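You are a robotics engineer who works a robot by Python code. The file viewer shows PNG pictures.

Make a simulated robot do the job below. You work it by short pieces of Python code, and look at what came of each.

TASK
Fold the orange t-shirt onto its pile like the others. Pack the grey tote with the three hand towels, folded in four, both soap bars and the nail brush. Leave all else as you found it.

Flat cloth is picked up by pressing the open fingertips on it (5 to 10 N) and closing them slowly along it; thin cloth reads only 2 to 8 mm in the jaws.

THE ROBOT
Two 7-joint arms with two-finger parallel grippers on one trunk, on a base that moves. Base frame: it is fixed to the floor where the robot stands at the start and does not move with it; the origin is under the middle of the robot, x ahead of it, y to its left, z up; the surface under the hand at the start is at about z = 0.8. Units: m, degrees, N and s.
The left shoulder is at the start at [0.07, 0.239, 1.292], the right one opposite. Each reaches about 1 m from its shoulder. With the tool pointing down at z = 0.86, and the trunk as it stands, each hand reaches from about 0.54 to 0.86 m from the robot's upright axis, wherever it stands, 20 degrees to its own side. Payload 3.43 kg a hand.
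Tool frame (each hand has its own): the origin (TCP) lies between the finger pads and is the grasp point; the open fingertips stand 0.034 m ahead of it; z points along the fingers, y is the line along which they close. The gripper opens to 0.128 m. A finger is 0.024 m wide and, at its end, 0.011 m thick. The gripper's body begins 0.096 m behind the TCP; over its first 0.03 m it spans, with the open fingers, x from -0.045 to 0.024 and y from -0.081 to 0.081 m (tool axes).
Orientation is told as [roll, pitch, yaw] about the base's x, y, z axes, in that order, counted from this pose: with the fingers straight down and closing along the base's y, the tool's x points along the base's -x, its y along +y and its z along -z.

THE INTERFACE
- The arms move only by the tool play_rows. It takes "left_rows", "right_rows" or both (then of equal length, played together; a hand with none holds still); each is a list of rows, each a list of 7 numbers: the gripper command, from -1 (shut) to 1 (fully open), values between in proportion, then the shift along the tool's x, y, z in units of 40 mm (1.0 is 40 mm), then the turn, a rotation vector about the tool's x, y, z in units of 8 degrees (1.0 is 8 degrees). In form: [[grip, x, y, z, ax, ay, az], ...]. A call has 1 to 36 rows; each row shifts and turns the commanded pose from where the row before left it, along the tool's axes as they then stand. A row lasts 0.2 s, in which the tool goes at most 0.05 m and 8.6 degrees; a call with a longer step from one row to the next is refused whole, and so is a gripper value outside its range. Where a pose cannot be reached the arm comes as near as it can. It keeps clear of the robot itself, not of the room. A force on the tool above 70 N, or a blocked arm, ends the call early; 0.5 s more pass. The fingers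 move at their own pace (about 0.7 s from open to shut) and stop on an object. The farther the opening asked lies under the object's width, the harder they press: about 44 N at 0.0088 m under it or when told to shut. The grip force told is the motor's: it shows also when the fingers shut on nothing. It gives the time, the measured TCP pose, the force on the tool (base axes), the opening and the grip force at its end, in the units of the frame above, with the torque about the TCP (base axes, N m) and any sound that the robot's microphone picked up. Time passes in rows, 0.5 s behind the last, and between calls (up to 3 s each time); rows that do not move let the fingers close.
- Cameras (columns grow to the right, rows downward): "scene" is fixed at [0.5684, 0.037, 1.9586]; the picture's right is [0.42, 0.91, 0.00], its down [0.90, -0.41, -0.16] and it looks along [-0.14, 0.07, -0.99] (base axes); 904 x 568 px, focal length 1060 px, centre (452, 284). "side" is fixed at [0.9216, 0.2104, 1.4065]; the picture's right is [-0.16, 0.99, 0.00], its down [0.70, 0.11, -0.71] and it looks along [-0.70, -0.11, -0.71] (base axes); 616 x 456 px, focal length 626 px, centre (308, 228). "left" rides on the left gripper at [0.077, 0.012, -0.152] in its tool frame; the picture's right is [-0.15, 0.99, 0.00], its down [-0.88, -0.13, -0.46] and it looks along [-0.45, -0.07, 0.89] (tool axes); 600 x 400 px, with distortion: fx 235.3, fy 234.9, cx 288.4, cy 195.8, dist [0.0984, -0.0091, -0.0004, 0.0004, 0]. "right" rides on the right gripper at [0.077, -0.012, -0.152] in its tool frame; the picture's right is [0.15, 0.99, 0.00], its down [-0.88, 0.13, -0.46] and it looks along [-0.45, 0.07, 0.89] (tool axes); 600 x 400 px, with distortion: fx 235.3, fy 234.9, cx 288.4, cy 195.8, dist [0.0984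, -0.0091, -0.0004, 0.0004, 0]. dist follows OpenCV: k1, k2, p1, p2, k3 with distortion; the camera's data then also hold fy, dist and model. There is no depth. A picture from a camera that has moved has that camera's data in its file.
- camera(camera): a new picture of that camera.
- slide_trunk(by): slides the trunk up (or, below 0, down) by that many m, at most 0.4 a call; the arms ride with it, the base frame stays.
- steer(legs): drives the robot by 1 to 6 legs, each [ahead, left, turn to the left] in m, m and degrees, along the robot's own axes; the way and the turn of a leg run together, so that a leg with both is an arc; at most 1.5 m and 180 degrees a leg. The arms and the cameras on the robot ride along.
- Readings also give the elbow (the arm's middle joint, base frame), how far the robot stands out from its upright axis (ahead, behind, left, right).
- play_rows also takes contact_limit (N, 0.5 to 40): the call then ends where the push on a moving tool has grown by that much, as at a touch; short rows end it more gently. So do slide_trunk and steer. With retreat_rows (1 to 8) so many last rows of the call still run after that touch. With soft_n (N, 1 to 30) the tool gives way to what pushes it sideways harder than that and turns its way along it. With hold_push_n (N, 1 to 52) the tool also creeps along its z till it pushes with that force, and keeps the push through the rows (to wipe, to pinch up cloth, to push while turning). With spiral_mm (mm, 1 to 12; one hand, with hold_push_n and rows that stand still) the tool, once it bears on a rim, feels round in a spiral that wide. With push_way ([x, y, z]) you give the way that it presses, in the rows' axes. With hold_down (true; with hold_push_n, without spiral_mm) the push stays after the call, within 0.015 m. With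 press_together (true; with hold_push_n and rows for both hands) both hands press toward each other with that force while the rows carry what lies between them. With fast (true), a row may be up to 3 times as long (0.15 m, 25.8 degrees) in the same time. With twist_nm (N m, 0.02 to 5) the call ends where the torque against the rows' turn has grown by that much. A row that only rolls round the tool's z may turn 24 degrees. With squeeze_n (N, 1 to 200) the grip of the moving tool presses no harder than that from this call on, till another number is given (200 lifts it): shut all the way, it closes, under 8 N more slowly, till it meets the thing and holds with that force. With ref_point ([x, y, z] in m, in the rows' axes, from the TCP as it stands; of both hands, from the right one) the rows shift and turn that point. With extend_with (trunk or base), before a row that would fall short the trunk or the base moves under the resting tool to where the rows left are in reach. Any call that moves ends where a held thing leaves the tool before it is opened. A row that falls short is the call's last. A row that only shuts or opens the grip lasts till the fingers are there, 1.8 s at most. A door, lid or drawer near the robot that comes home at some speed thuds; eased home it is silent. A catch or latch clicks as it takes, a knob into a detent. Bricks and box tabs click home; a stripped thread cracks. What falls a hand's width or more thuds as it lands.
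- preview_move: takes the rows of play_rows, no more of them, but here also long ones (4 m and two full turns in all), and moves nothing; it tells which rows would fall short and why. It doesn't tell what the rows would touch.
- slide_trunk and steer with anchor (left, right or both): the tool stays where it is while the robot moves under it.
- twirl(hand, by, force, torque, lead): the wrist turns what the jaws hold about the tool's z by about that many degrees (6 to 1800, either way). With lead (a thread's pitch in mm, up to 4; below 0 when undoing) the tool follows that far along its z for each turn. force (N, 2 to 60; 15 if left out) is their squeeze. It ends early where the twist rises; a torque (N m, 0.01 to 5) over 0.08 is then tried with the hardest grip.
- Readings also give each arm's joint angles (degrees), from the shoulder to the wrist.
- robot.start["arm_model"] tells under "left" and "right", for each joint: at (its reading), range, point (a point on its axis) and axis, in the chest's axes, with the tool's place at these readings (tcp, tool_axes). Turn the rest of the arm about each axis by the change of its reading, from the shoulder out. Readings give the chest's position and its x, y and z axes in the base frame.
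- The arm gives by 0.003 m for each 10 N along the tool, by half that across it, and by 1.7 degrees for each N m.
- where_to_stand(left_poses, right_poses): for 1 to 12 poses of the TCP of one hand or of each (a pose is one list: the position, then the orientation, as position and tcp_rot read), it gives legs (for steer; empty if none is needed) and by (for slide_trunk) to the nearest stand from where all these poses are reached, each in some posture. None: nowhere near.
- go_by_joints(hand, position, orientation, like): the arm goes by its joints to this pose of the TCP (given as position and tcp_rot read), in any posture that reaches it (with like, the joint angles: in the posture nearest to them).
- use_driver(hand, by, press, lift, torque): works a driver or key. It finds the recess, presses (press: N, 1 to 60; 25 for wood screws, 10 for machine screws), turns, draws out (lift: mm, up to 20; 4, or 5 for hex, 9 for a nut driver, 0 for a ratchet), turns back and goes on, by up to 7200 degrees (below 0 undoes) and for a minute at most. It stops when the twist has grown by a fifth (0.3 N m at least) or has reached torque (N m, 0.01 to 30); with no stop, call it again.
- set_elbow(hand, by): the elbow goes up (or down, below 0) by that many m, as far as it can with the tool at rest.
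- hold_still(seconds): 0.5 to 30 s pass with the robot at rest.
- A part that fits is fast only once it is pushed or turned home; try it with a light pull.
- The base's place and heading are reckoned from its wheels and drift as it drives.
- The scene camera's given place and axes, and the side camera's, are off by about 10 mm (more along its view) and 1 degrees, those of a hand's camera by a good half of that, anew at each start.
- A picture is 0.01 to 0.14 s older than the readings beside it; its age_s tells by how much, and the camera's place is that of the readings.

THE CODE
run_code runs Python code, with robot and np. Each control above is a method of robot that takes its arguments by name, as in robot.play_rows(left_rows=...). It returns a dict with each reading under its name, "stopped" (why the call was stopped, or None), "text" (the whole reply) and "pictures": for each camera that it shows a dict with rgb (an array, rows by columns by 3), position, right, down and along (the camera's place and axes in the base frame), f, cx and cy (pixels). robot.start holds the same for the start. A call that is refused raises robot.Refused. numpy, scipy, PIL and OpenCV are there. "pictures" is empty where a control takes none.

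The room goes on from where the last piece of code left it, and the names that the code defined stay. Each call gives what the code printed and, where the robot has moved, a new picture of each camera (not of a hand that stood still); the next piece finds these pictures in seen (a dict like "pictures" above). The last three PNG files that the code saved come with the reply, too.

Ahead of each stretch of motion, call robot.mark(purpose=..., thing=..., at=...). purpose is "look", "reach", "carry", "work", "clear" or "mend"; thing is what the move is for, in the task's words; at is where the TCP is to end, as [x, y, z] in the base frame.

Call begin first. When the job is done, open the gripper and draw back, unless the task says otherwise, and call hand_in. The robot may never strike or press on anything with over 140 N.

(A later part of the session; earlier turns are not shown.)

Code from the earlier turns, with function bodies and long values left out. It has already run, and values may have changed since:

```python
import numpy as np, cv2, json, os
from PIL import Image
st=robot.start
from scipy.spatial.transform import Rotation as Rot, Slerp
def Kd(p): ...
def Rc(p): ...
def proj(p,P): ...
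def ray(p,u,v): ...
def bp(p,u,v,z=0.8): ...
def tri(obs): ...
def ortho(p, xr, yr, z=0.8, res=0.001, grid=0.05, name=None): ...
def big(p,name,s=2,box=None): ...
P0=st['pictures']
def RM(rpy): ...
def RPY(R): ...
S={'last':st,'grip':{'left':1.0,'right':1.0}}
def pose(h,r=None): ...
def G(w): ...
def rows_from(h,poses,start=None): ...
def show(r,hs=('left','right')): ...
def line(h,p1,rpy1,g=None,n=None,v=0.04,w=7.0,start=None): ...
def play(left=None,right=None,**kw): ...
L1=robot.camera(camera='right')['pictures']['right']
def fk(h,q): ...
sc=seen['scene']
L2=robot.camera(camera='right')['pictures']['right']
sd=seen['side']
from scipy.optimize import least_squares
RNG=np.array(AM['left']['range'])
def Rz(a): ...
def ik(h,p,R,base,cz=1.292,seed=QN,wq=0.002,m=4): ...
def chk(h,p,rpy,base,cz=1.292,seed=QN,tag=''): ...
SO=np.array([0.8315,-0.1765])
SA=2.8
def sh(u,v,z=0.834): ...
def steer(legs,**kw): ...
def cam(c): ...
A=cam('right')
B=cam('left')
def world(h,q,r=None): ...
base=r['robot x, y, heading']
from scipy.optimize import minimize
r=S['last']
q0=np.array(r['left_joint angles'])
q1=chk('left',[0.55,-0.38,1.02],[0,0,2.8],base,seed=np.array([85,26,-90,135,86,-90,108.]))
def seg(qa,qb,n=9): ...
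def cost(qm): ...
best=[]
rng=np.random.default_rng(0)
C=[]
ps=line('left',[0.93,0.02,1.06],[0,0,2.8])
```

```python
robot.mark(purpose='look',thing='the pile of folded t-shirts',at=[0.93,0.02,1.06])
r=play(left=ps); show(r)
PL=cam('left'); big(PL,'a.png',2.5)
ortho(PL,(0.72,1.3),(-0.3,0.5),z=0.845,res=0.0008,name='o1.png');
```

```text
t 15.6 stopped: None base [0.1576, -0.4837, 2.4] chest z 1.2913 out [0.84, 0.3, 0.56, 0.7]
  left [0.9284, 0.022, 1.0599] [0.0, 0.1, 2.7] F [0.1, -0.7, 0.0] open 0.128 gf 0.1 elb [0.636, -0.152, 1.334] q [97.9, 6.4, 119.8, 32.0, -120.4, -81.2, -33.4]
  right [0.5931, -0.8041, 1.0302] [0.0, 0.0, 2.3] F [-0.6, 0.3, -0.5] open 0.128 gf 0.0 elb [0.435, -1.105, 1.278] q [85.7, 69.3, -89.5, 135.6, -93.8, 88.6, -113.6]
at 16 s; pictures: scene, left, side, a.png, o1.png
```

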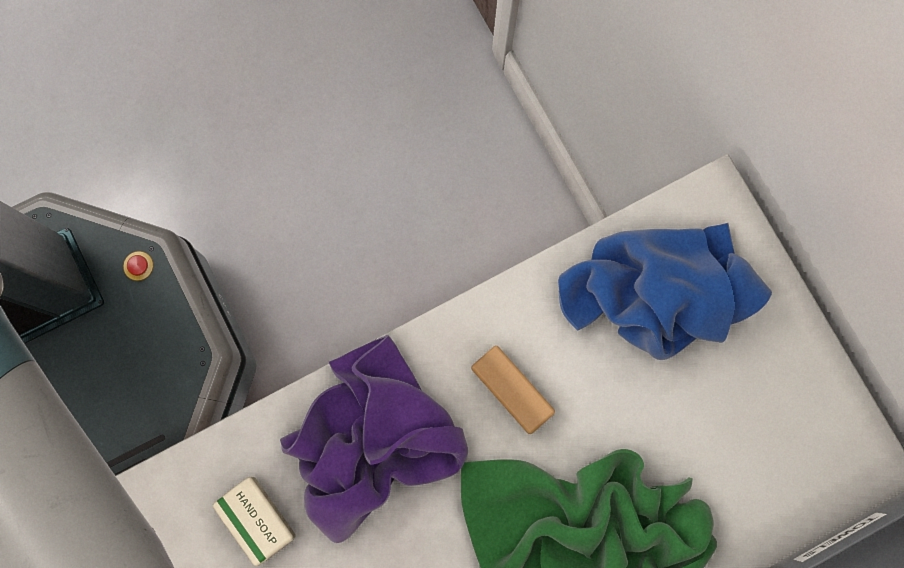

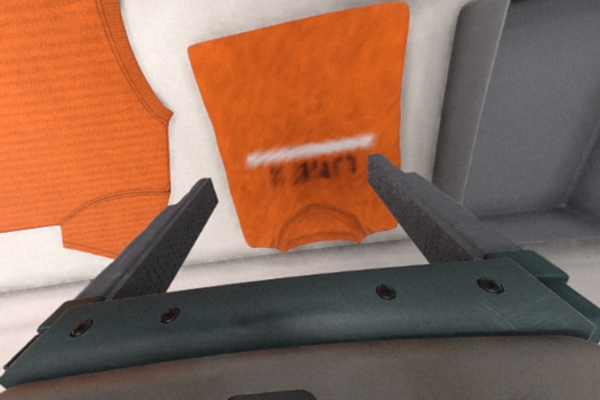

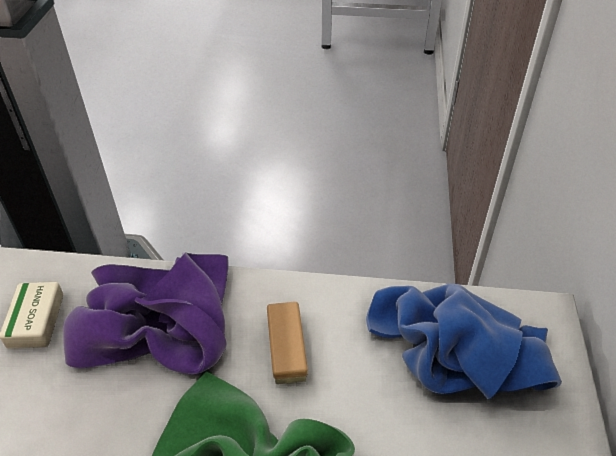

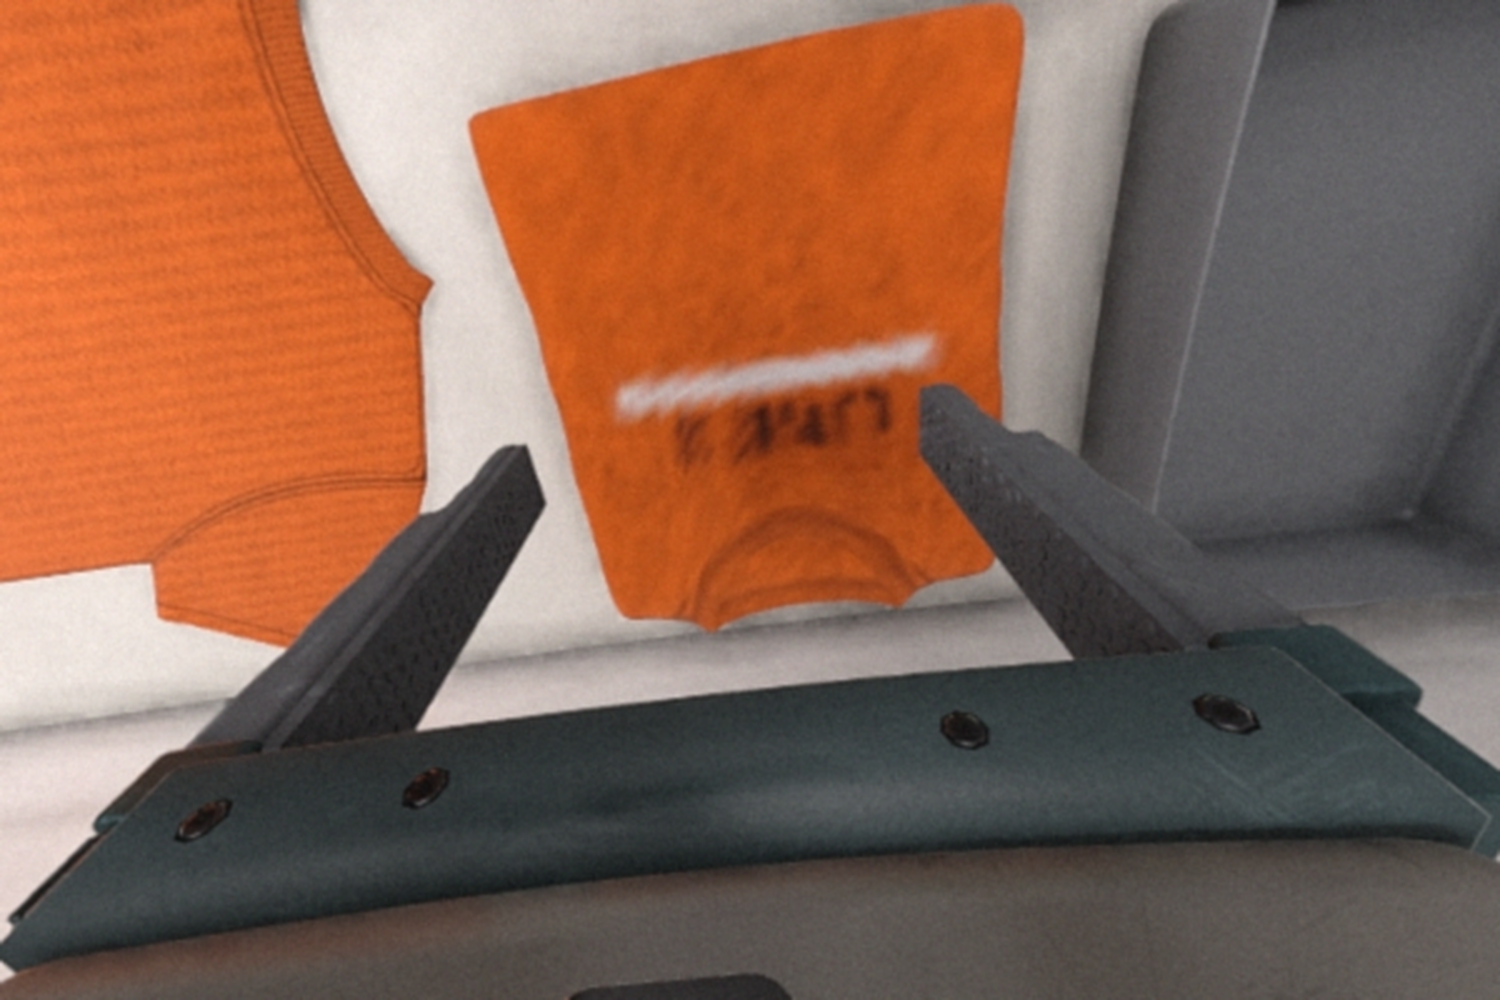

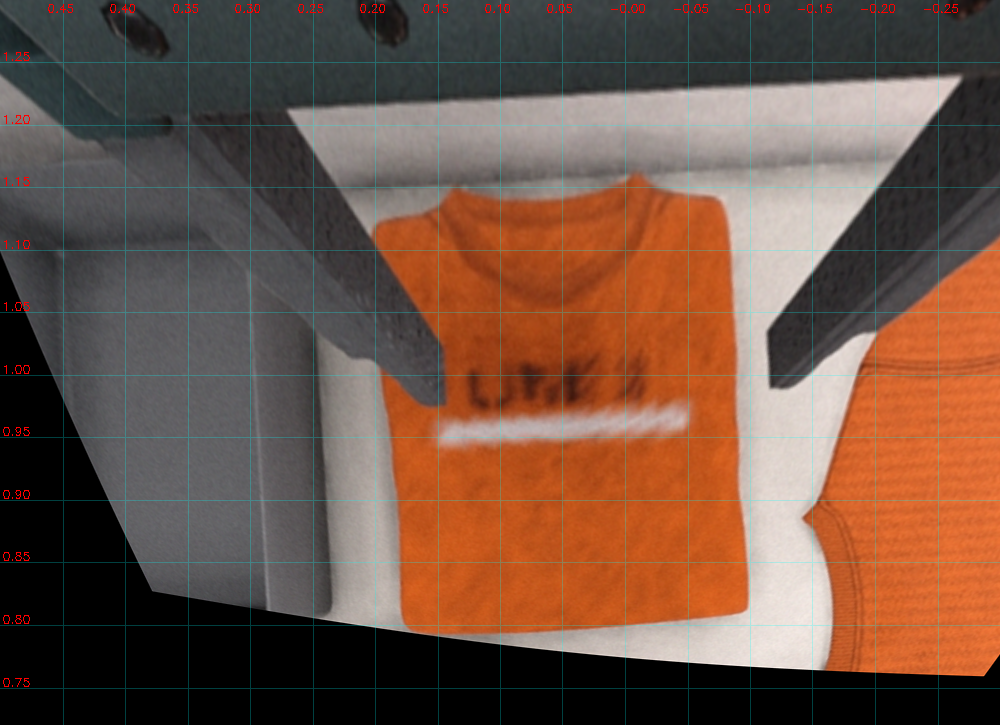

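```python
robot.mark(purpose='reach',thing='orange t-shirt',at=[0.55,-0.38,1.02])
done=False
for Y in ([0.55,-0.38,1.02],[0.85,-0.12,1.05],[0.90,-0.03,1.06],[0.928,0.02,1.06]):
    qb=ik('left',Y,RM([0,0,2.8]),base,seed=np.array([88,25,-75,50,78,-88,20.]))[0]
    try:
        r=robot.go_by_joints(hand='left',position=Y,orientation=[0,0,2.8],like=[float(x) for x in qb]); S['last']=r; show(r); done=True; break
    except robot.Refused as e: print(Y,'refused',e)
print(done)
```

```text
t 24.6 stopped: None base [0.1576, -0.4837, 2.4] chest z 1.2913 out [0.53, 0.3, 0.49, 0.7]
  left [0.5491, -0.3803, 1.0196] [0.2, 0.1, 2.9] F [0.2, -1.1, -0.1] open 0.128 gf 0.0 elb [0.593, -0.048, 1.219] q [78.7, 29.4, -84.2, 136.4, 83.2, -97.4, 106.7]
  right [0.5931, -0.8045, 1.03] [0.0, -0.1, 2.3] F [-0.7, -0.1, -0.2] open 0.128 gf 0.1 elb [0.435, -1.105, 1.277] q [85.1, 69.2, -88.8, 135.5, -93.9, 88.8, -113.7]
True
at 25 s; pictures: scene, left, side
```

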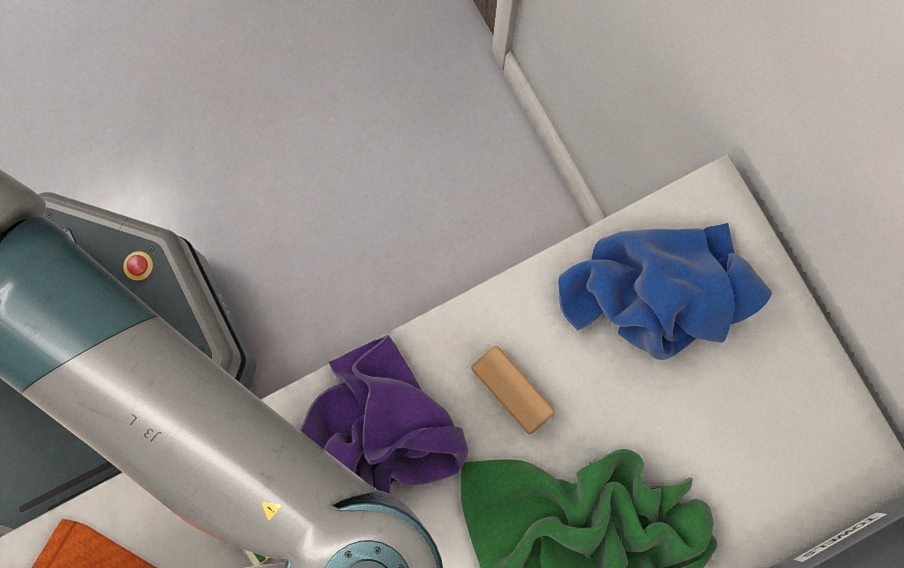

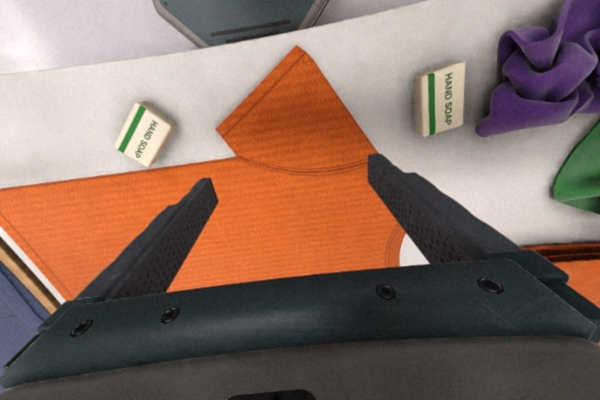

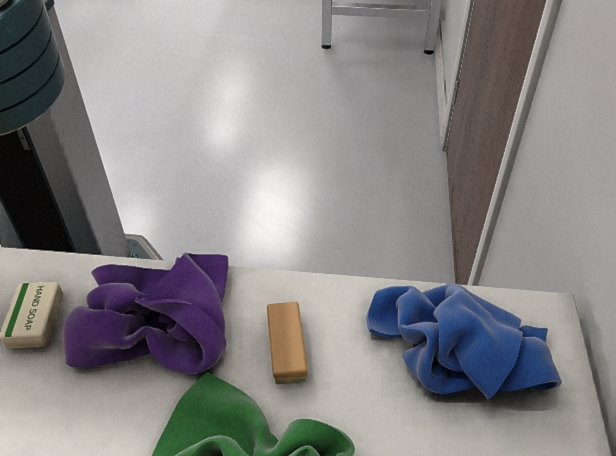

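```python
C1=cam('left')
V={'R0':(P0['right'],'right',0),'L0':(P0['left'],'left',0),'L1':(L1,'right',0),'L2':(L2,'right',0),'A':(A,'right',1),'B':(B,'left',1),'PL':(PL,'left',1),'C':(C1,'left',1),'sc':(sc,'scene',0),'sc2':(seen['scene'],'scene',0),'sd':(sd,'side',0)}
OBS=[('R0','T',71,46),('R0','Kn',219,240),('R0','An',15,136),
('L0','TL',358,33),('L0','Kn',31,299),
('L1','An',211,32),('L1','Kn',331,127),('L1','Kf',321,174),('L1','Af',231,205),('L1','Cf',228,214),('L1','Tf',264,231),('L1','Hf',104,193),
('L2','T',388,178),('L2','Cn',320,204),('L2','An',325,220),('L2','TR',123,146),
('A','TR',222,13),('A','Hn',238,133),('A','An',495,163),('A','Cn',499,131),('A','Kf',555,320),
('B','Kn',261,198),('B','Kf',278,267),('B','An',11,113),
('PL','Kf',173,113),('PL','Af',60,226),('PL','Cf',63,247),
('C','T',298,44),('C','Cn',216,130),('C','An',237,156),
('sc','T',64,518),('sc2','TL',727,155),('sd','TL',573,294),
('R0','f1',208,166),('R0','f2',208,189),('R0','f3',361,186),('R0','f4',353,207),
('L0','f1',211,178),('L0','f2',218,201),('L0','f3',369,156),('L0','f4',368,180)]
def sheet(obs,name,half=9,s=9,cols=8):
    tiles=[]
    for v,n,u,w in obs:
        im=(V[v][0] if isinstance(v,str) else v)['rgb']
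        M=np.array([[s,0,-(u-half)*s],[0,s,-(w-half)*s]],float)
        t=cv2.warpAffine(im,M,(2*half*s,2*half*s),flags=cv2.INTER_CUBIC)
        if n[0]=='f': t=np.clip(t.astype(float)*1.5,0,255).astype(np.uint8)
        cv2.drawMarker(t,(half*s,half*s),(0,255,255),cv2.MARKER_CROSS,12,1)
        cv2.putText(t,f'{v if isinstance(v,str) else ""} {n}',(2,14),0,0.5,(0,0,255),1); tiles.append(t)
    while len(tiles)%cols: tiles.append(np.zeros_like(tiles[0]))
    Image.fromarray(np.vstack([np.hstack(tiles[i:i+cols]) for i in range(0,len(tiles),cols)])).save(name)
sheet(OBS,'a.png')
```

```text
at 25 s; pictures: a.png
```

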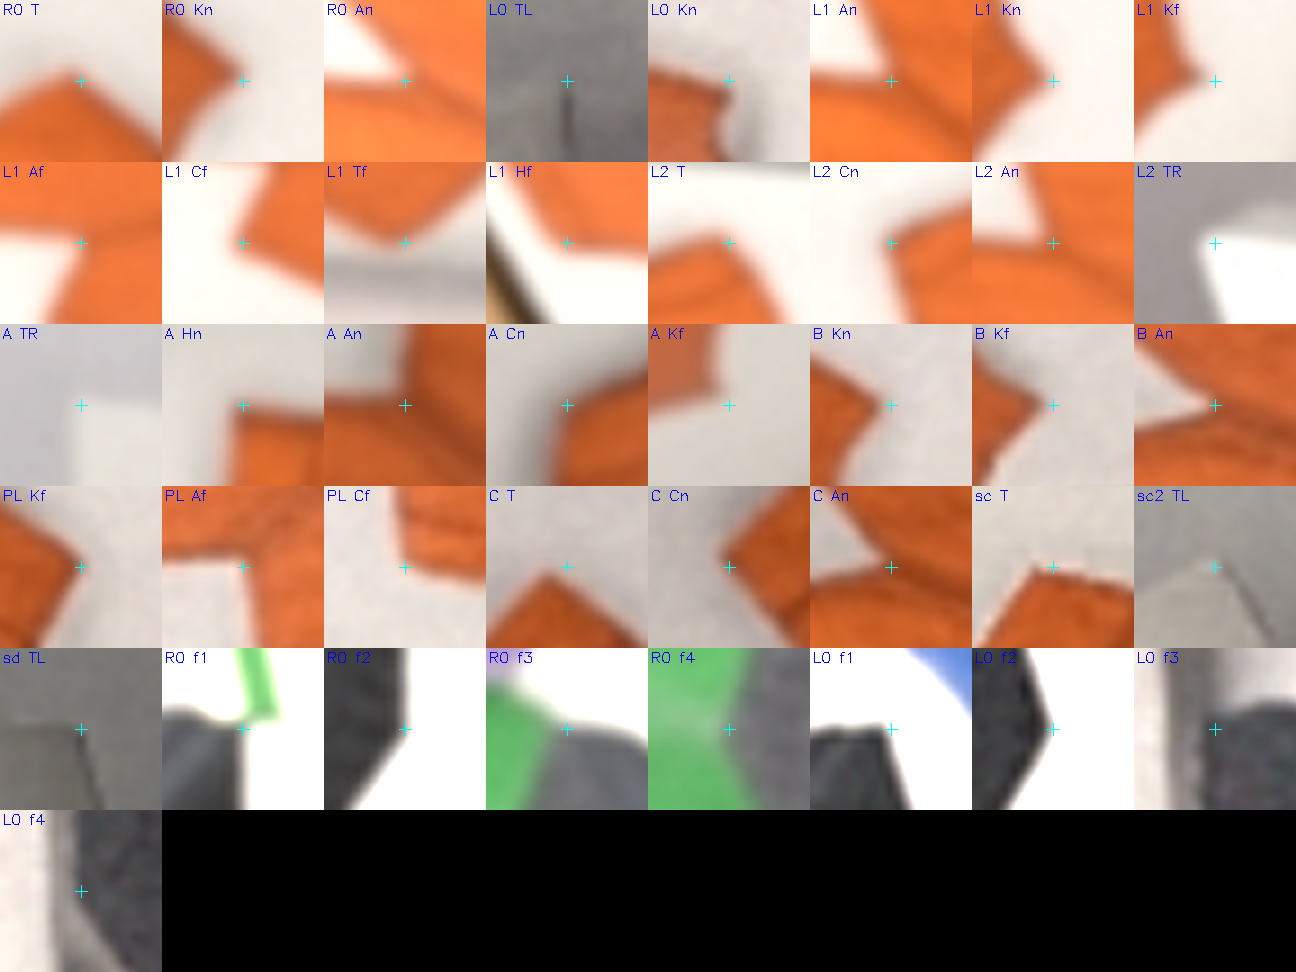

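```python
off=[(-.8,-1.8),(.3,-1),(1,0),(0,1),(.3,1),(.3,0),(-.3,-.5),(-.8,-.5),(.5,-1),(-1.5,.8),(-1.5,.7),(-1,.7),(-.5,-1.4),(-1.3,-.3),(-.3,.3),(-1.7,-1),(-.7,-.7),(-1.3,0),(0,-1),(-1,0),(-1,-1),(-1,0),(-1,0),(0,0),(.3,-.7),(.2,-1),(0,0),(-2,.3),(-1,-1.2),(-.3,-.7),(-2,0),(0,-1),(-.3,-.3),(0,-1),(0,.5),(-1.3,-.8),(-.5,.5),(-.6,-.5),(-.3,0),(-1.5,-2),(-.5,1)]
OB=[(v,n,u+a,w+b) for (v,n,u,w),(a,b) in zip(OBS,off)]
EX=[('sc2','b1',727,224),('sd','b1',548,328),('L0','b1',328,106),
('sc2','b2',578,330),('L0','b2',190,154),('R0','b2',473,149),
('sc2','g1',462,463),('sd','g1',207,372),('L0','g1',102,210),('B','g1',419,61),
('sc','s1',219,499),('sd','s1',25,283),('R0','s1',198,114),('B','s1',194,10),('C','s1',431,73),
('sc','s2',262,560),('sd','s2',8,336),('R0','s2',210,165),('B','s2',226,90),('C','s2',432,135),
('sc2','p1',330,362),('R0','p1',317,66),('sc2','g2',692,477),('B','g2',592,135)]
sheet(EX,'a.png')
```

```text
at 25 s; pictures: a.png
```

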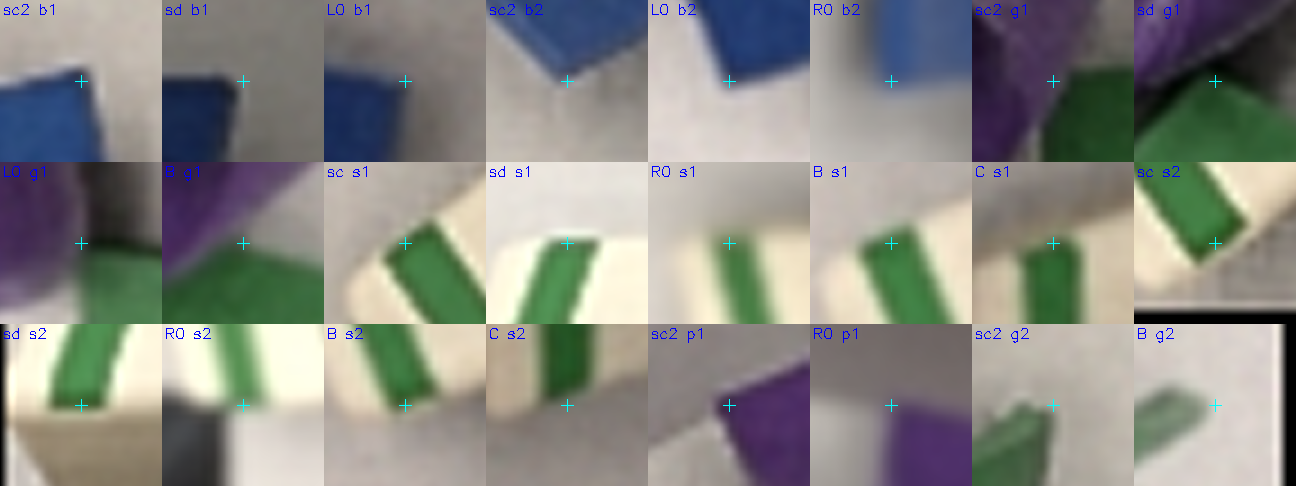

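```python
off2=[(.7,-1.5),(-.5,-.5),(0,.5),(-.5,.2),(-.4,1),(-1.3,1.6),(-.5,-1),(-.5,0),(0,.5),(-1,0),(.5,-.3),(.5,-.4),(0,-1.2),(-.3,-1),(-.3,-.3),(1,0),(-.4,.4),(.3,.4),(1,0),(0,-1),(-1.5,-.6),(-.5,-.4)]
OB2=OB+[(v,n,u+a,w+b) for (v,n,u,w),(a,b) in zip(EX,off2)]
def corr(p,c):
    Rm=Rc(p); Rn=Rot.from_rotvec(c[3:6]).as_matrix()@Rm
    q=dict(p); q['position']=np.array(p['position'])+Rm.T@c[:3]; q['right'],q['down'],q['along']=Rn; return q
def drift(p,d):
    D=Rz(d[2]); o=np.array([0.16,-0.48,0]); q=dict(p)
    q['position']=D@(np.array(p['position'])-o)+o+np.array([d[0],d[1],0])
    for k in('right','down','along'): q[k]=D@np.array(p[k])
    return q
names=sorted({n for v,n,u,w in OB2 if n[0]!='f'}); cams=['left','right','scene','side']
X0=[]
for n in names:
    o=[(V[v][0],u,w) for v,m,u,w in OB2 if m==n]; X0.append(bp(*o[0],z=0.8 if n[0].isupper() else 0.82))
def unpack(x): return {c:x[6*i:6*i+6] for i,c in enumerate(cams)},x[24:27],x[27:30],x[30:].reshape(-1,3)
def res(x,verbose=False):
    cc,d,fg,X=unpack(x); out=[]
    for v,n,u,w in OB2:
        p,c,b=V[v]; q=corr(p,cc[c])
        if b: q=drift(q,d)
        if n[0]=='f':
            tp,TR=pose(c,st); k=int(n[1])
            P=tp+TR@np.array([fg[0] if k in(1,3) else -fg[0],-fg[1] if k<3 else fg[1],fg[2]])
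        else: P=X[names.index(n)]
        e=proj(q,P)[0]-[u,w]; out+=list(e/0.7)
        if verbose and np.abs(e).max()>1.2: print(v,n,e.round(1))
    for c in cams:
        s=(0.004,0.010) if c in('left','right') else (0.010,0.017)
        out+=list(cc[c][:3]/s[0])+list(cc[c][3:]/s[1])
    out+=list(d/[0.02,0.02,1.5])+list((fg-[0.011,0.064,0.034])/[0.004,0.001,0.001])
    out+=[(X[i,2]-(0.8 if n[0]=='T' and n in('TL','TR') else 0.802))/0.0015 for i,n in enumerate(names) if n[0].isupper()]
    return np.array(out)
s=least_squares(res,np.r_[np.zeros(27),0.011,0.064,0.034,np.ravel(X0)],loss='soft_l1',x_scale='jac')
CAL,d1,fg,X=unpack(s.x); res(s.x,True)
for c in cams: print(c,CAL[c][:3]*1000,np.degrees(CAL[c][3:]))
print('drift',d1,'finger',fg)
LM={n:X[i] for i,n in enumerate(names)}
for n in names: print(n,LM[n])
```

```text
B g1 [-4.3 -0.4]
left [ 0.0548 -0.9845  2.0027] [ 0.0882  0.2697 -0.1621]
right [ 5.467  -7.3507 -8.3827] [-0.1984  0.1881 -0.2613]
scene [-8.9492 -2.3315  6.2744] [-0.1324 -0.2191 -0.4421]
side [ 2.9057 -1.0904 -5.0685] [ 0.5619  0.1864 -0.2781]
drift [ 0.0041 -0.0081 -0.1026] finger [0.0115 0.0651 0.0335]
Af [ 1.0808 -0.4497  0.8016]
An [ 0.5824 -0.476   0.8022]
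Cf [ 1.1322 -0.47    0.8025]
Cn [ 0.5375 -0.4997  0.8021]
Hf [ 1.0989 -0.8673  0.802 ]
Hn [ 0.6053 -0.8923  0.802 ]
Kf [ 0.8943 -0.1721  0.8016]
Kn [ 0.7414 -0.1802  0.8016]
T [ 0.4458 -0.369   0.8018]
TL [0.3921 0.4556 0.8001]
TR [ 0.4608 -0.921   0.7995]
Tf [ 1.2068 -0.3316  0.802 ]
b1 [0.4633 0.4136 0.8181]
b2 [0.4997 0.2121 0.8161]
g1 [0.5736 0.0399 0.8063]
p1 [ 0.4146 -0.0455  0.8023]
s1 [ 0.4989 -0.2058  0.8246]
s2 [ 0.5756 -0.1895  0.8249]
at 25 s; pictures: none, as the robot has not moved
```

```python
DR={'d':np.array(d1),'o':np.array([0.16,-0.48,0])}
def t2r(P):
    d,o=DR['d'],DR['o']; return Rz(-d[2])@(np.array(P,float)-o-np.array([d[0],d[1],0]))+o
def r2t(P):
    d,o=DR['d'],DR['o']; return Rz(d[2])@(np.array(P,float)-o)+o+np.array([d[0],d[1],0])
def fix(p,c):
    q=corr(p,CAL[c])
    if c in('scene','side'):
        q['position']=t2r(q['position'])
        for k in('right','down','along'): q[k]=Rz(-DR['d'][2])@q[k]
    return q
def cam(c): return fix(robot.camera(camera=c)['pictures'][c],c)
def setshirt():
    global SO,SA
    k=t2r((LM['Kf']+LM['Kn'])/2); hm=t2r((LM['Hf']+LM['Hn'])/2); SO=k[:2]; SA=np.degrees(np.arctan2(hm[0]-k[0],k[1]-hm[1]))
setshirt()
def uv(P):
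    a=np.radians(SA); d=np.array(P[:2])-SO; return np.array([d[0]*np.cos(a)+d[1]*np.sin(a),-d[0]*np.sin(a)+d[1]*np.cos(a)])
print(SO,SA,{n:uv(t2r(LM[n])).round(3) for n in names if n[0].isupper()})
def spline(h,wps,v=0.04,w=7.0,n=None,start=None,ease=True):
    """wps: (pos, rpy or matrix, opening or None); smooth path through them"""
    from scipy.interpolate import PchipInterpolator
    p0,Ra=start if start is not None else pose(h)
    P=[p0];RR=[Ra];g=[S['grip'][h]]
    for p,o,op in wps:
        P.append(np.array(p,float)); o=np.array(o,float); RR.append(o if o.ndim==2 else RM(o)); g.append(g[-1] if op is None else G(op))
    d=[max(np.linalg.norm(P[i+1]-P[i])/v,np.degrees(Rot.from_matrix(RR[i+1]@RR[i].T).magnitude())/w,0.3) for i in range(len(P)-1)]
    T=np.r_[0,np.cumsum(d)]
    f=PchipInterpolator(T,np.array(P)); sl=Slerp(T,Rot.from_matrix(np.array(RR)))
    N=n or int(np.ceil(T[-1]*(1.12 if ease else 1)))
    while True:
        s=np.linspace(0,1,N+1)
        if ease: s=s-0.18*np.sin(2*np.pi*s)/(2*np.pi)
        t=np.clip(s*T[-1],0,T[-1]); Q=f(t); Rs=sl(t)
        ok=np.linalg.norm(np.diff(Q,axis=0),axis=1).max()<0.0495 and np.degrees((Rs[1:]*Rs[:-1].inv()).magnitude()).max()<8.5
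        if ok or n: break
        N+=1
    return [(Q[i],Rs[i].as_matrix(),float(np.interp(t[i],T,g))) for i in range(1,N+1)]
def both(wl,wr,**k):
    n=max(len(spline('left',wl,**k)),len(spline('right',wr,**k)))
    return spline('left',wl,n=n,**k),spline('right',wr,n=n,**k)
def prev(left=None,right=None):
    a={}
    if left is not None: a['left_rows']=rows_from('left',left)
    if right is not None: a['right_rows']=rows_from('right',right)
    t=robot.preview_move(**a)['text']; print(t); return 'every row is in reach' in t
YW=SA-90
gl=sh(-0.335,-0.192,0.862); gr=sh(-0.217,-0.683,0.862)
l,rr=both([(gl,[0,0,YW],0.048)],[(gr,[0,0,YW],0.048)])
if prev(l,rr):
    robot.mark(purpose='reach',thing='orange t-shirt',at=gl.tolist())
    r=play(l,rr); show(r)
    a=cam('left');b=cam('right')
    def marks(p,pts,name,s=2):
        im=cv2.resize(p['rgb'],None,fx=s,fy=s,interpolation=cv2.INTER_CUBIC)
        for P in pts:
            u,w=proj(p,P)[0]; cv2.drawMarker(im,(int((u+.5)*s),int((w+.5)*s)),(0,255,255),cv2.MARKER_CROSS,12,1)
        Image.fromarray(im).save(name)
    def tips(h,z=0.802,op=None):
        p,R=pose(h); op=op or S['last'][h+'_opening']
        return [np.r_[(p+R@np.array([x,y,0.034]))[:2],z] for x in(-0.012,0.012) for y in(-op/2,op/2)]
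    marks(a,tips('left')+[t2r(LM['T']),t2r(LM['Cn'])],'a.png'); marks(b,tips('right')+[t2r(LM['Hn'])],'b.png')
```

```text
[ 0.8132 -0.167 ] 2.889662904543048 {'Af': array([ 0.249, -0.286]), 'An': array([-0.25 , -0.288]), 'Cf': array([ 0.3  , -0.309]), 'Cn': array([-0.296, -0.31 ]), 'Hf': array([ 0.247, -0.704]), 'Hn': array([-0.247, -0.705]), 'Kf': array([0.077, 0.   ]), 'Kn': array([-0.077, -0.   ]), 'T': array([-0.381, -0.174]), 'TL': array([-0.394,  0.652]), 'TR': array([-0.393, -0.727]), 'Tf': array([ 0.381, -0.174])}
every row is in reach
t 28.5 stopped: None base [0.1576, -0.4837, 2.4] chest z 1.2923 out [0.52, 0.3, 0.49, 0.7]
  left [0.4896, -0.3759, 0.8625] [0.1, -0.1, -87.1] F [-0.1, 0.1, -0.1] open 0.048 gf 0.1 elb [0.576, -0.053, 1.151] q [70.3, 28.6, -108.9, 136.6, 57.1, -84.2, 23.3]
  right [0.6303, -0.8599, 0.8617] [-0.2, 0.0, -87.2] F [-0.3, 0.0, 0.2] open 0.048 gf 0.1 elb [0.423, -1.103, 1.214] q [65.7, 68.5, -92.9, 118.3, -110.7, 72.2, -37.3]
at 29 s; pictures: scene, right, left, side, a.png, b.png
```

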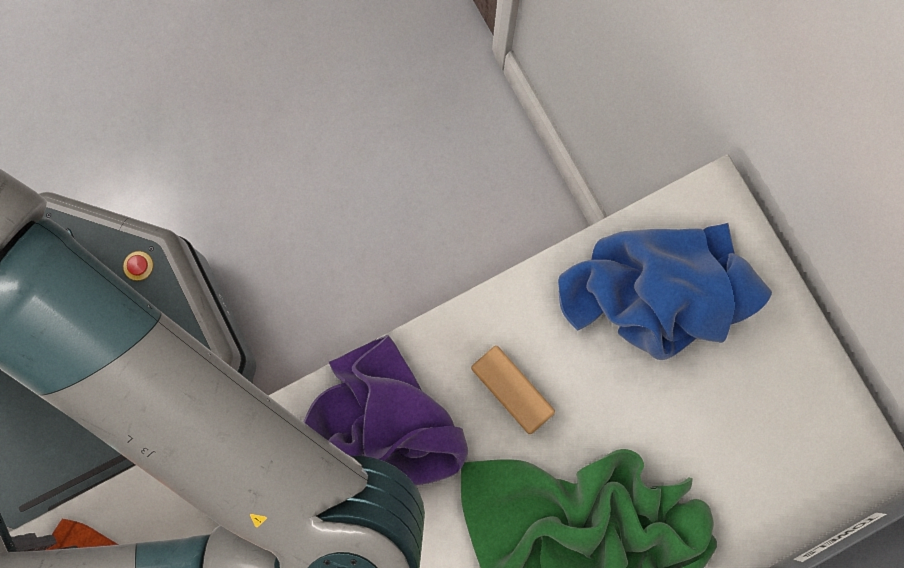

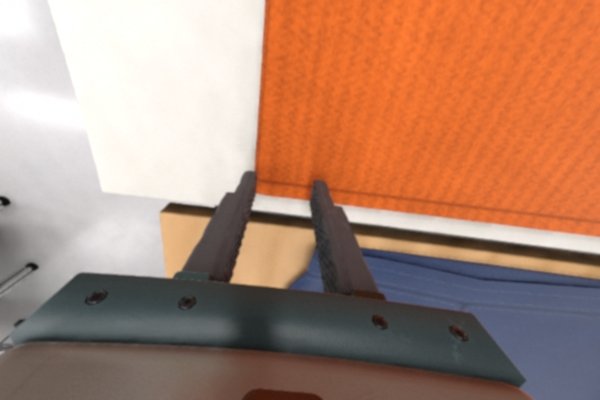

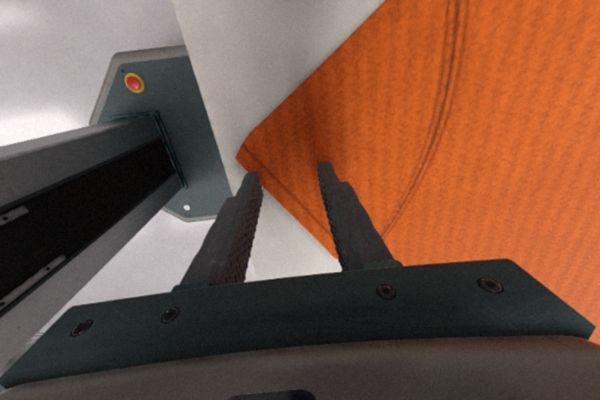

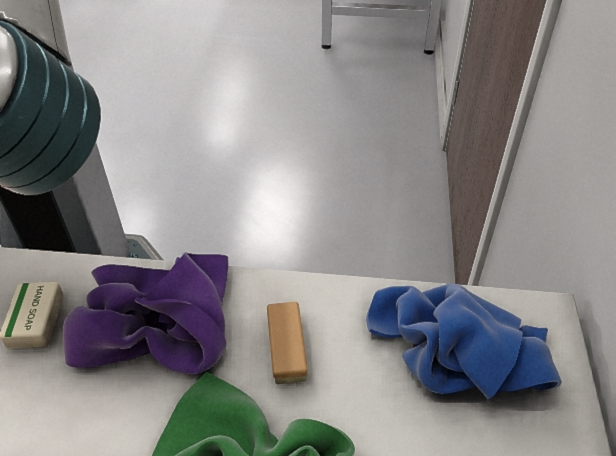

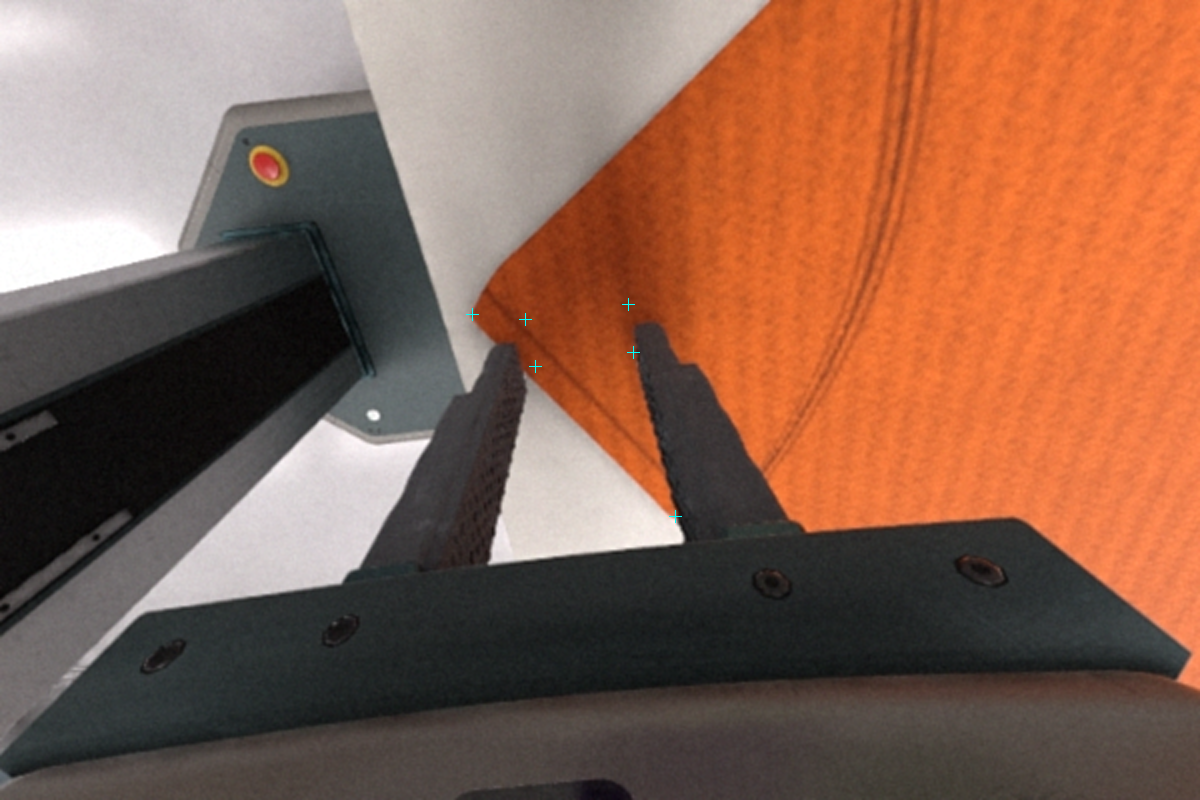

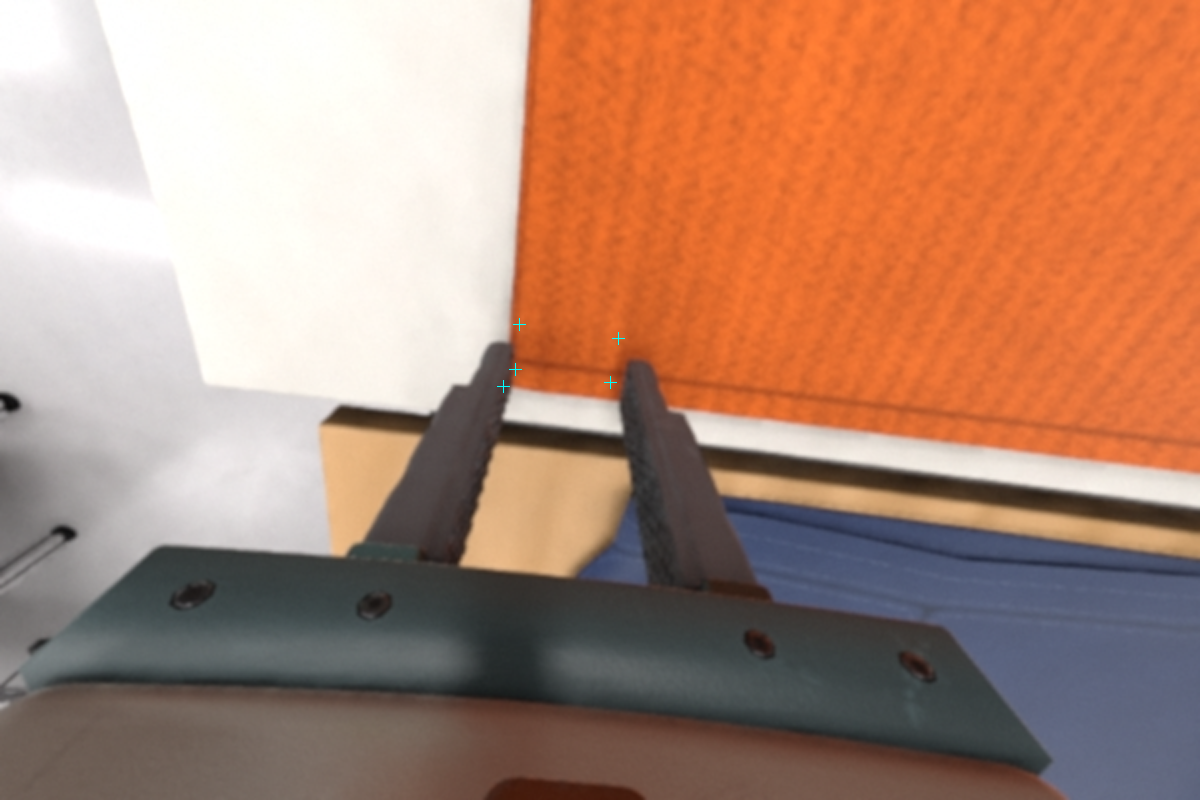

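```python
gl=sh(-0.333,-0.190,0.840); gr=sh(-0.212,-0.683,0.840)
robot.mark(purpose='reach',thing='orange t-shirt',at=gl.tolist())
r=play(line('left',gl,[0,0,YW],n=2),line('right',gr,[0,0,YW],n=2)); show(r)
def pinch_rows(op,keep=0,step=0.006,pre=4,post=2):
    """keep=+1: the finger on the tool's +y side stays put; -1: the other; 0: both close in"""
    rows=[[G(op),0,0,0,0,0,0] for _ in range(pre)]; n=int(np.ceil(op/step))
    for k in range(1,n+1): rows.append([G(op*(1-k/n)),0,keep*op/2/n/0.04,0,0,0,0])
    return rows+[[-1,0,0,0,0,0,0] for _ in range(post)]
def pinch(left=None,right=None,F=7,**kw):
    a={}
    if left: a['left_rows']=left
    if right: a['right_rows']=right
    r=robot.play_rows(**a,hold_push_n=F,**kw); S['last']=r
    for k in a: S['grip'][k[:-5]]=a[k][-1][0]
    return r
robot.mark(purpose='work',thing='orange t-shirt',at=sh(-0.309,-0.190,0.834).tolist())
r=pinch(pinch_rows(0.048,1,pre=5),pinch_rows(0.048,1,pre=5)); show(r); print(r['text'][:400])
big(cam('left'),'a.png',4,(170,90,420,290)); big(cam('right'),'b.png',4,(170,90,420,290))
```

```text
t 29.6 stopped: None base [0.1576, -0.4837, 2.4] chest z 1.2923 out [0.53, 0.3, 0.5, 0.7]
  left [0.4899, -0.3735, 0.8396] [0.1, -0.1, -87.1] F [0.0, -0.2, 0.2] open 0.048 gf 0.1 elb [0.569, -0.05, 1.137] q [68.2, 29.0, -110.3, 134.4, 54.2, -82.9, 21.9]
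  right [0.6349, -0.8602, 0.8402] [0.0, -0.1, -87.2] F [0.1, -0.3, 0.0] open 0.048 gf 0.2 elb [0.428, -1.098, 1.204] q [63.7, 67.2, -93.3, 115.8, -112.4, 70.2, -37.6]
t 32.9 stopped: None base [0.1576, -0.4837, 2.4] chest z 1.2924 out [0.55, 0.3, 0.5, 0.69]
  left [0.5127, -0.3723, 0.8363] [0.1, -0.3, -87.4] F [-2.2, -0.4, 6.6] open 0.0034 gf 44.2 elb [0.569, -0.045, 1.145] q [69.2, 29.7, -109.6, 131.0, 56.0, -80.6, 17.7]
  right [0.6587, -0.8589, 0.8363] [0.3, 0.1, -86.9] F [-2.7, 0.2, 7.4] open 0.0035 gf 43.9 elb [0.442, -1.089, 1.199] q [64.0, 64.9, -92.5, 111.5, -111.0, 70.0, -40.1]
t: 32.9
left_position: [0.5127, -0.3723, 0.8363]
left_tcp_rot: [0.1, -0.3, -87.4]
left_contact_force: [-2.2, -0.4, 6.6]
left_mean force: [-2.14, -0.29, 6.91]
left_ft_torque: [0.01, -0.03, 0.04]
left_opening: 0.0034
left_finger_force: 44.2
left_joint angles: [69.2, 29.7, -109.6, 131.0, 56.0, -80.6, 17.7]
left_elbow: [0.569, -0.045, 1.145]
right_position: [0.6587, -0.8589, 0.8363]
right_tcp_rot: [0.
at 33 s; pictures: scene, right, left, side, a.png, b.png
```

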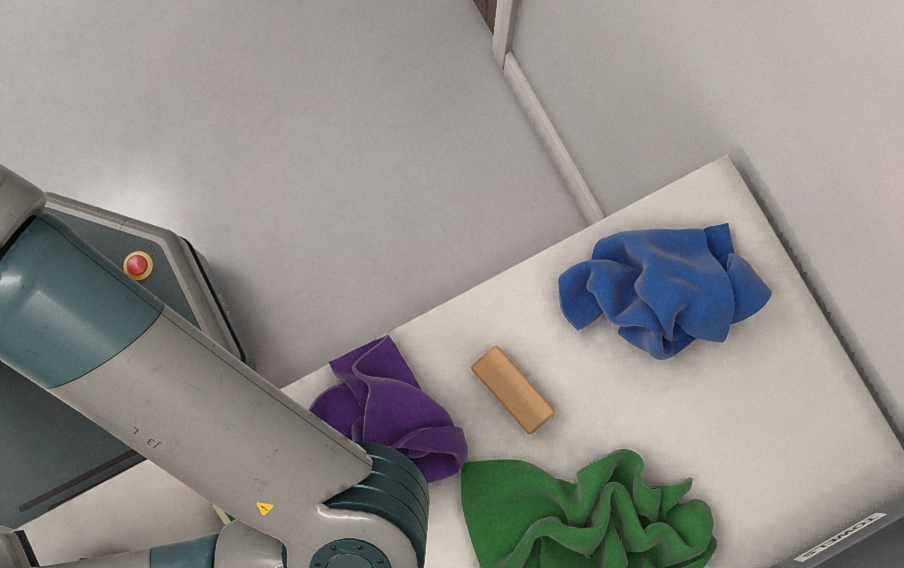

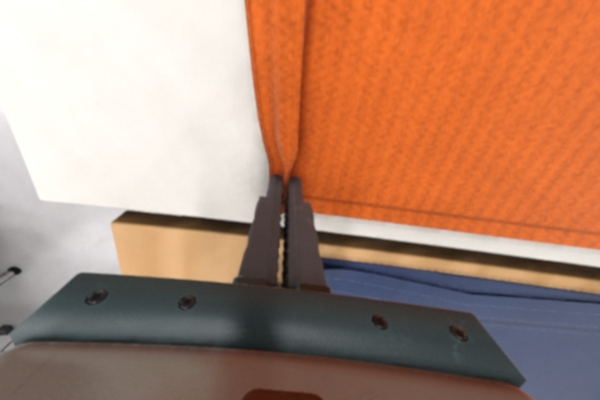

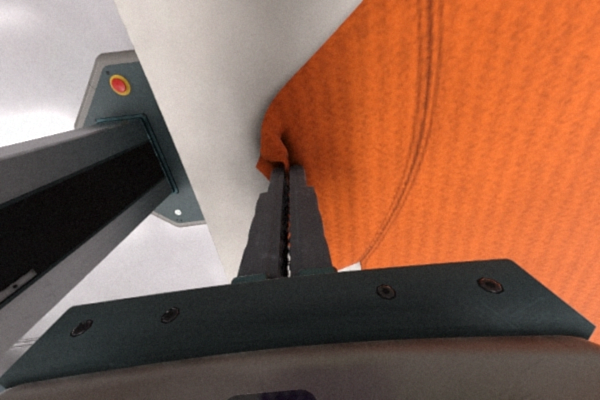

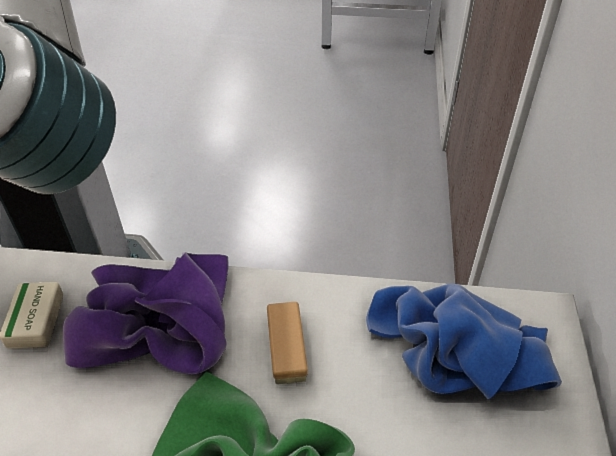

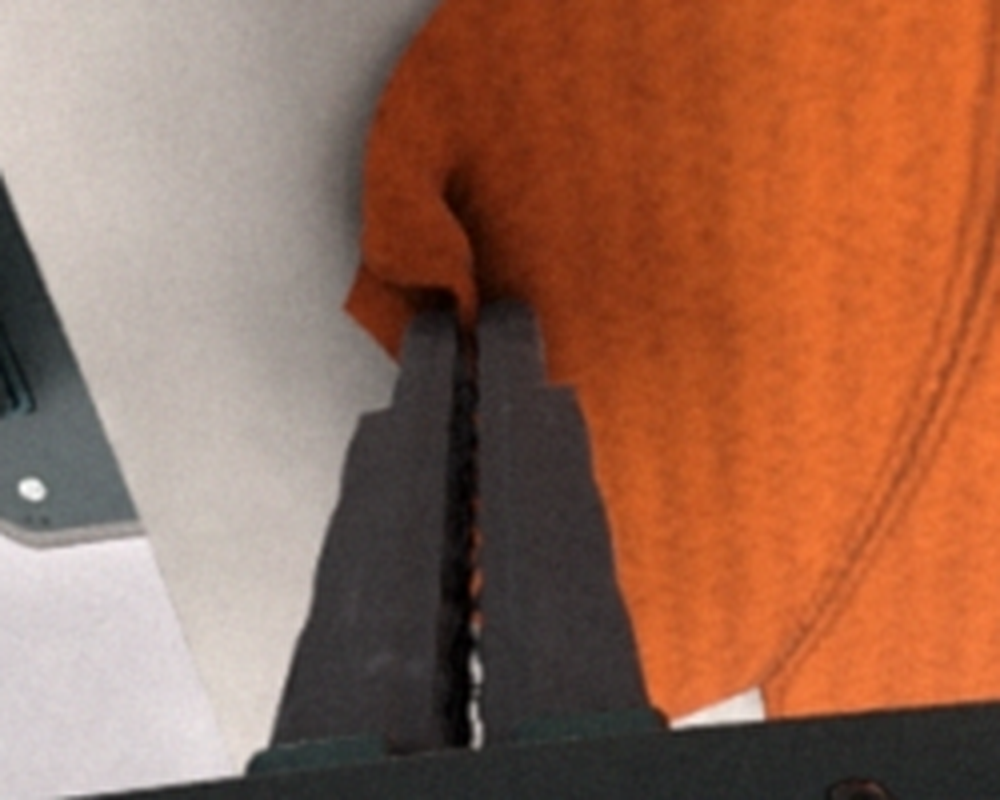

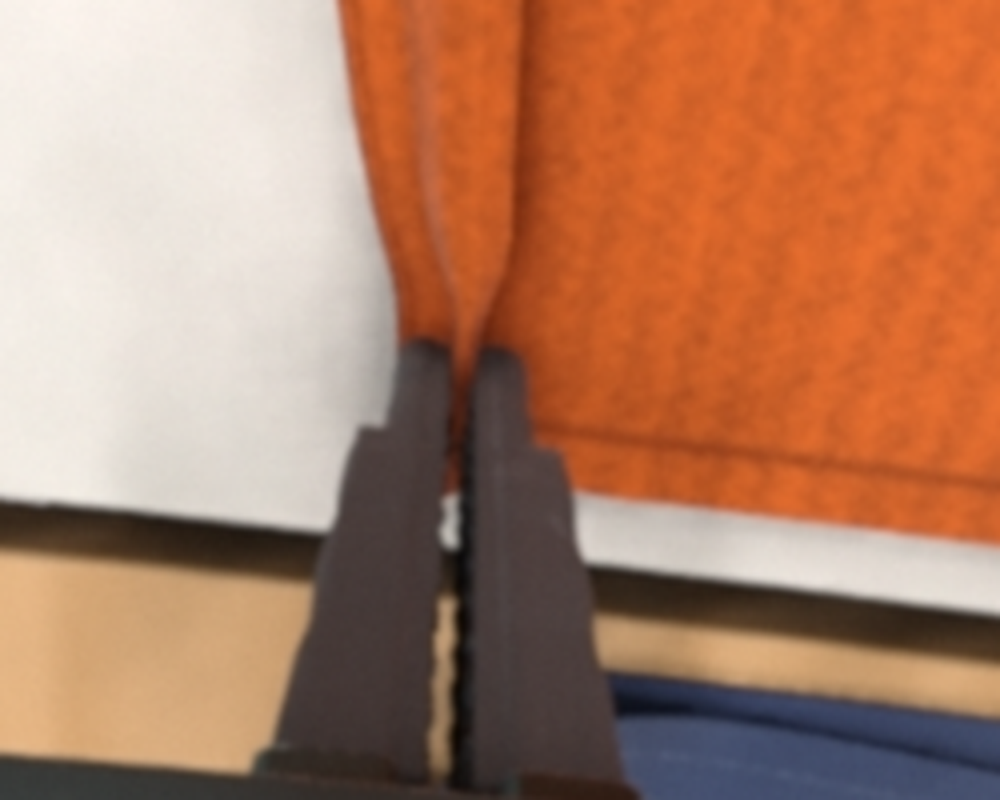

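```python
def tilt(axis,ang,yaw): # tool at this yaw, turned about a base axis
    return Rot.from_rotvec(np.array(axis,float)/np.linalg.norm(axis)*np.radians(ang)).as_matrix()@RM([0,0,yaw])
def tcp_of(tip,R): return np.array(tip)-0.034*R[:,2]
def tip_of(h):
    p,R=pose(h); return p+0.034*R[:,2]
Vax=np.array([-np.sin(np.radians(SA)),np.cos(np.radians(SA)),0]); Uax=np.array([Vax[1],-Vax[0],0])
def arc(p0,p1,h,Rf,a0,a1,n,g=-1):
    """fingertip on a half ellipse from p0 to p1; Rf(s) gives the tool's axes"""
    out=[]
    for a in np.linspace(a0,a1,n+1)[1:]:
        s=(1-np.cos(np.radians(a)))/2; t=np.array(p0)+(np.array(p1)-np.array(p0))*s+np.array([0,0,h*np.sin(np.radians(a))])
        R=Rf(a/180); out.append((tcp_of(t,R),R,g))
    return out
l0,r0=tip_of('left'),tip_of('right')
l1,r1=sh(0.018,-0.190,0.820),sh(-0.102,-0.683,0.818)
fl=lambda s: tilt(Vax,12*s,YW); fr=lambda s: tilt(Vax,35*s,YW)
prev(arc(l0,l1,0.135,fl,0,180,18),arc(r0,r1,0.034,fr,0,180,18))
robot.mark(purpose='work',thing='orange t-shirt',at=tcp_of(l1,fl(1)).tolist())
r=play(arc(l0,l1,0.135,fl,0,130,13),arc(r0,r1,0.034,fr,0,130,13)); show(r)
```

```text
every row is in reach
t 36.1 stopped: None base [0.1577, -0.4837, 2.4] chest z 1.2919 out [0.74, 0.3, 0.45, 0.6]
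  left [0.7889, -0.3583, 0.9509] [-8.7, 0.3, -86.8] F [-0.1, -0.4, -0.6] open 0.0034 gf 43.4 elb [0.617, -0.091, 1.241] q [83.2, 23.1, -95.3, 83.0, 92.0, -85.6, -29.2]
  right [0.745, -0.8552, 0.869] [-25.4, -0.1, -87.4] F [-1.9, -0.4, -1.4] open 0.0034 gf 43.9 elb [0.554, -0.996, 1.19] q [71.6, 45.9, -91.2, 74.9, -86.7, 94.9, -61.1]
at 36 s; pictures: scene, right, left, side
```

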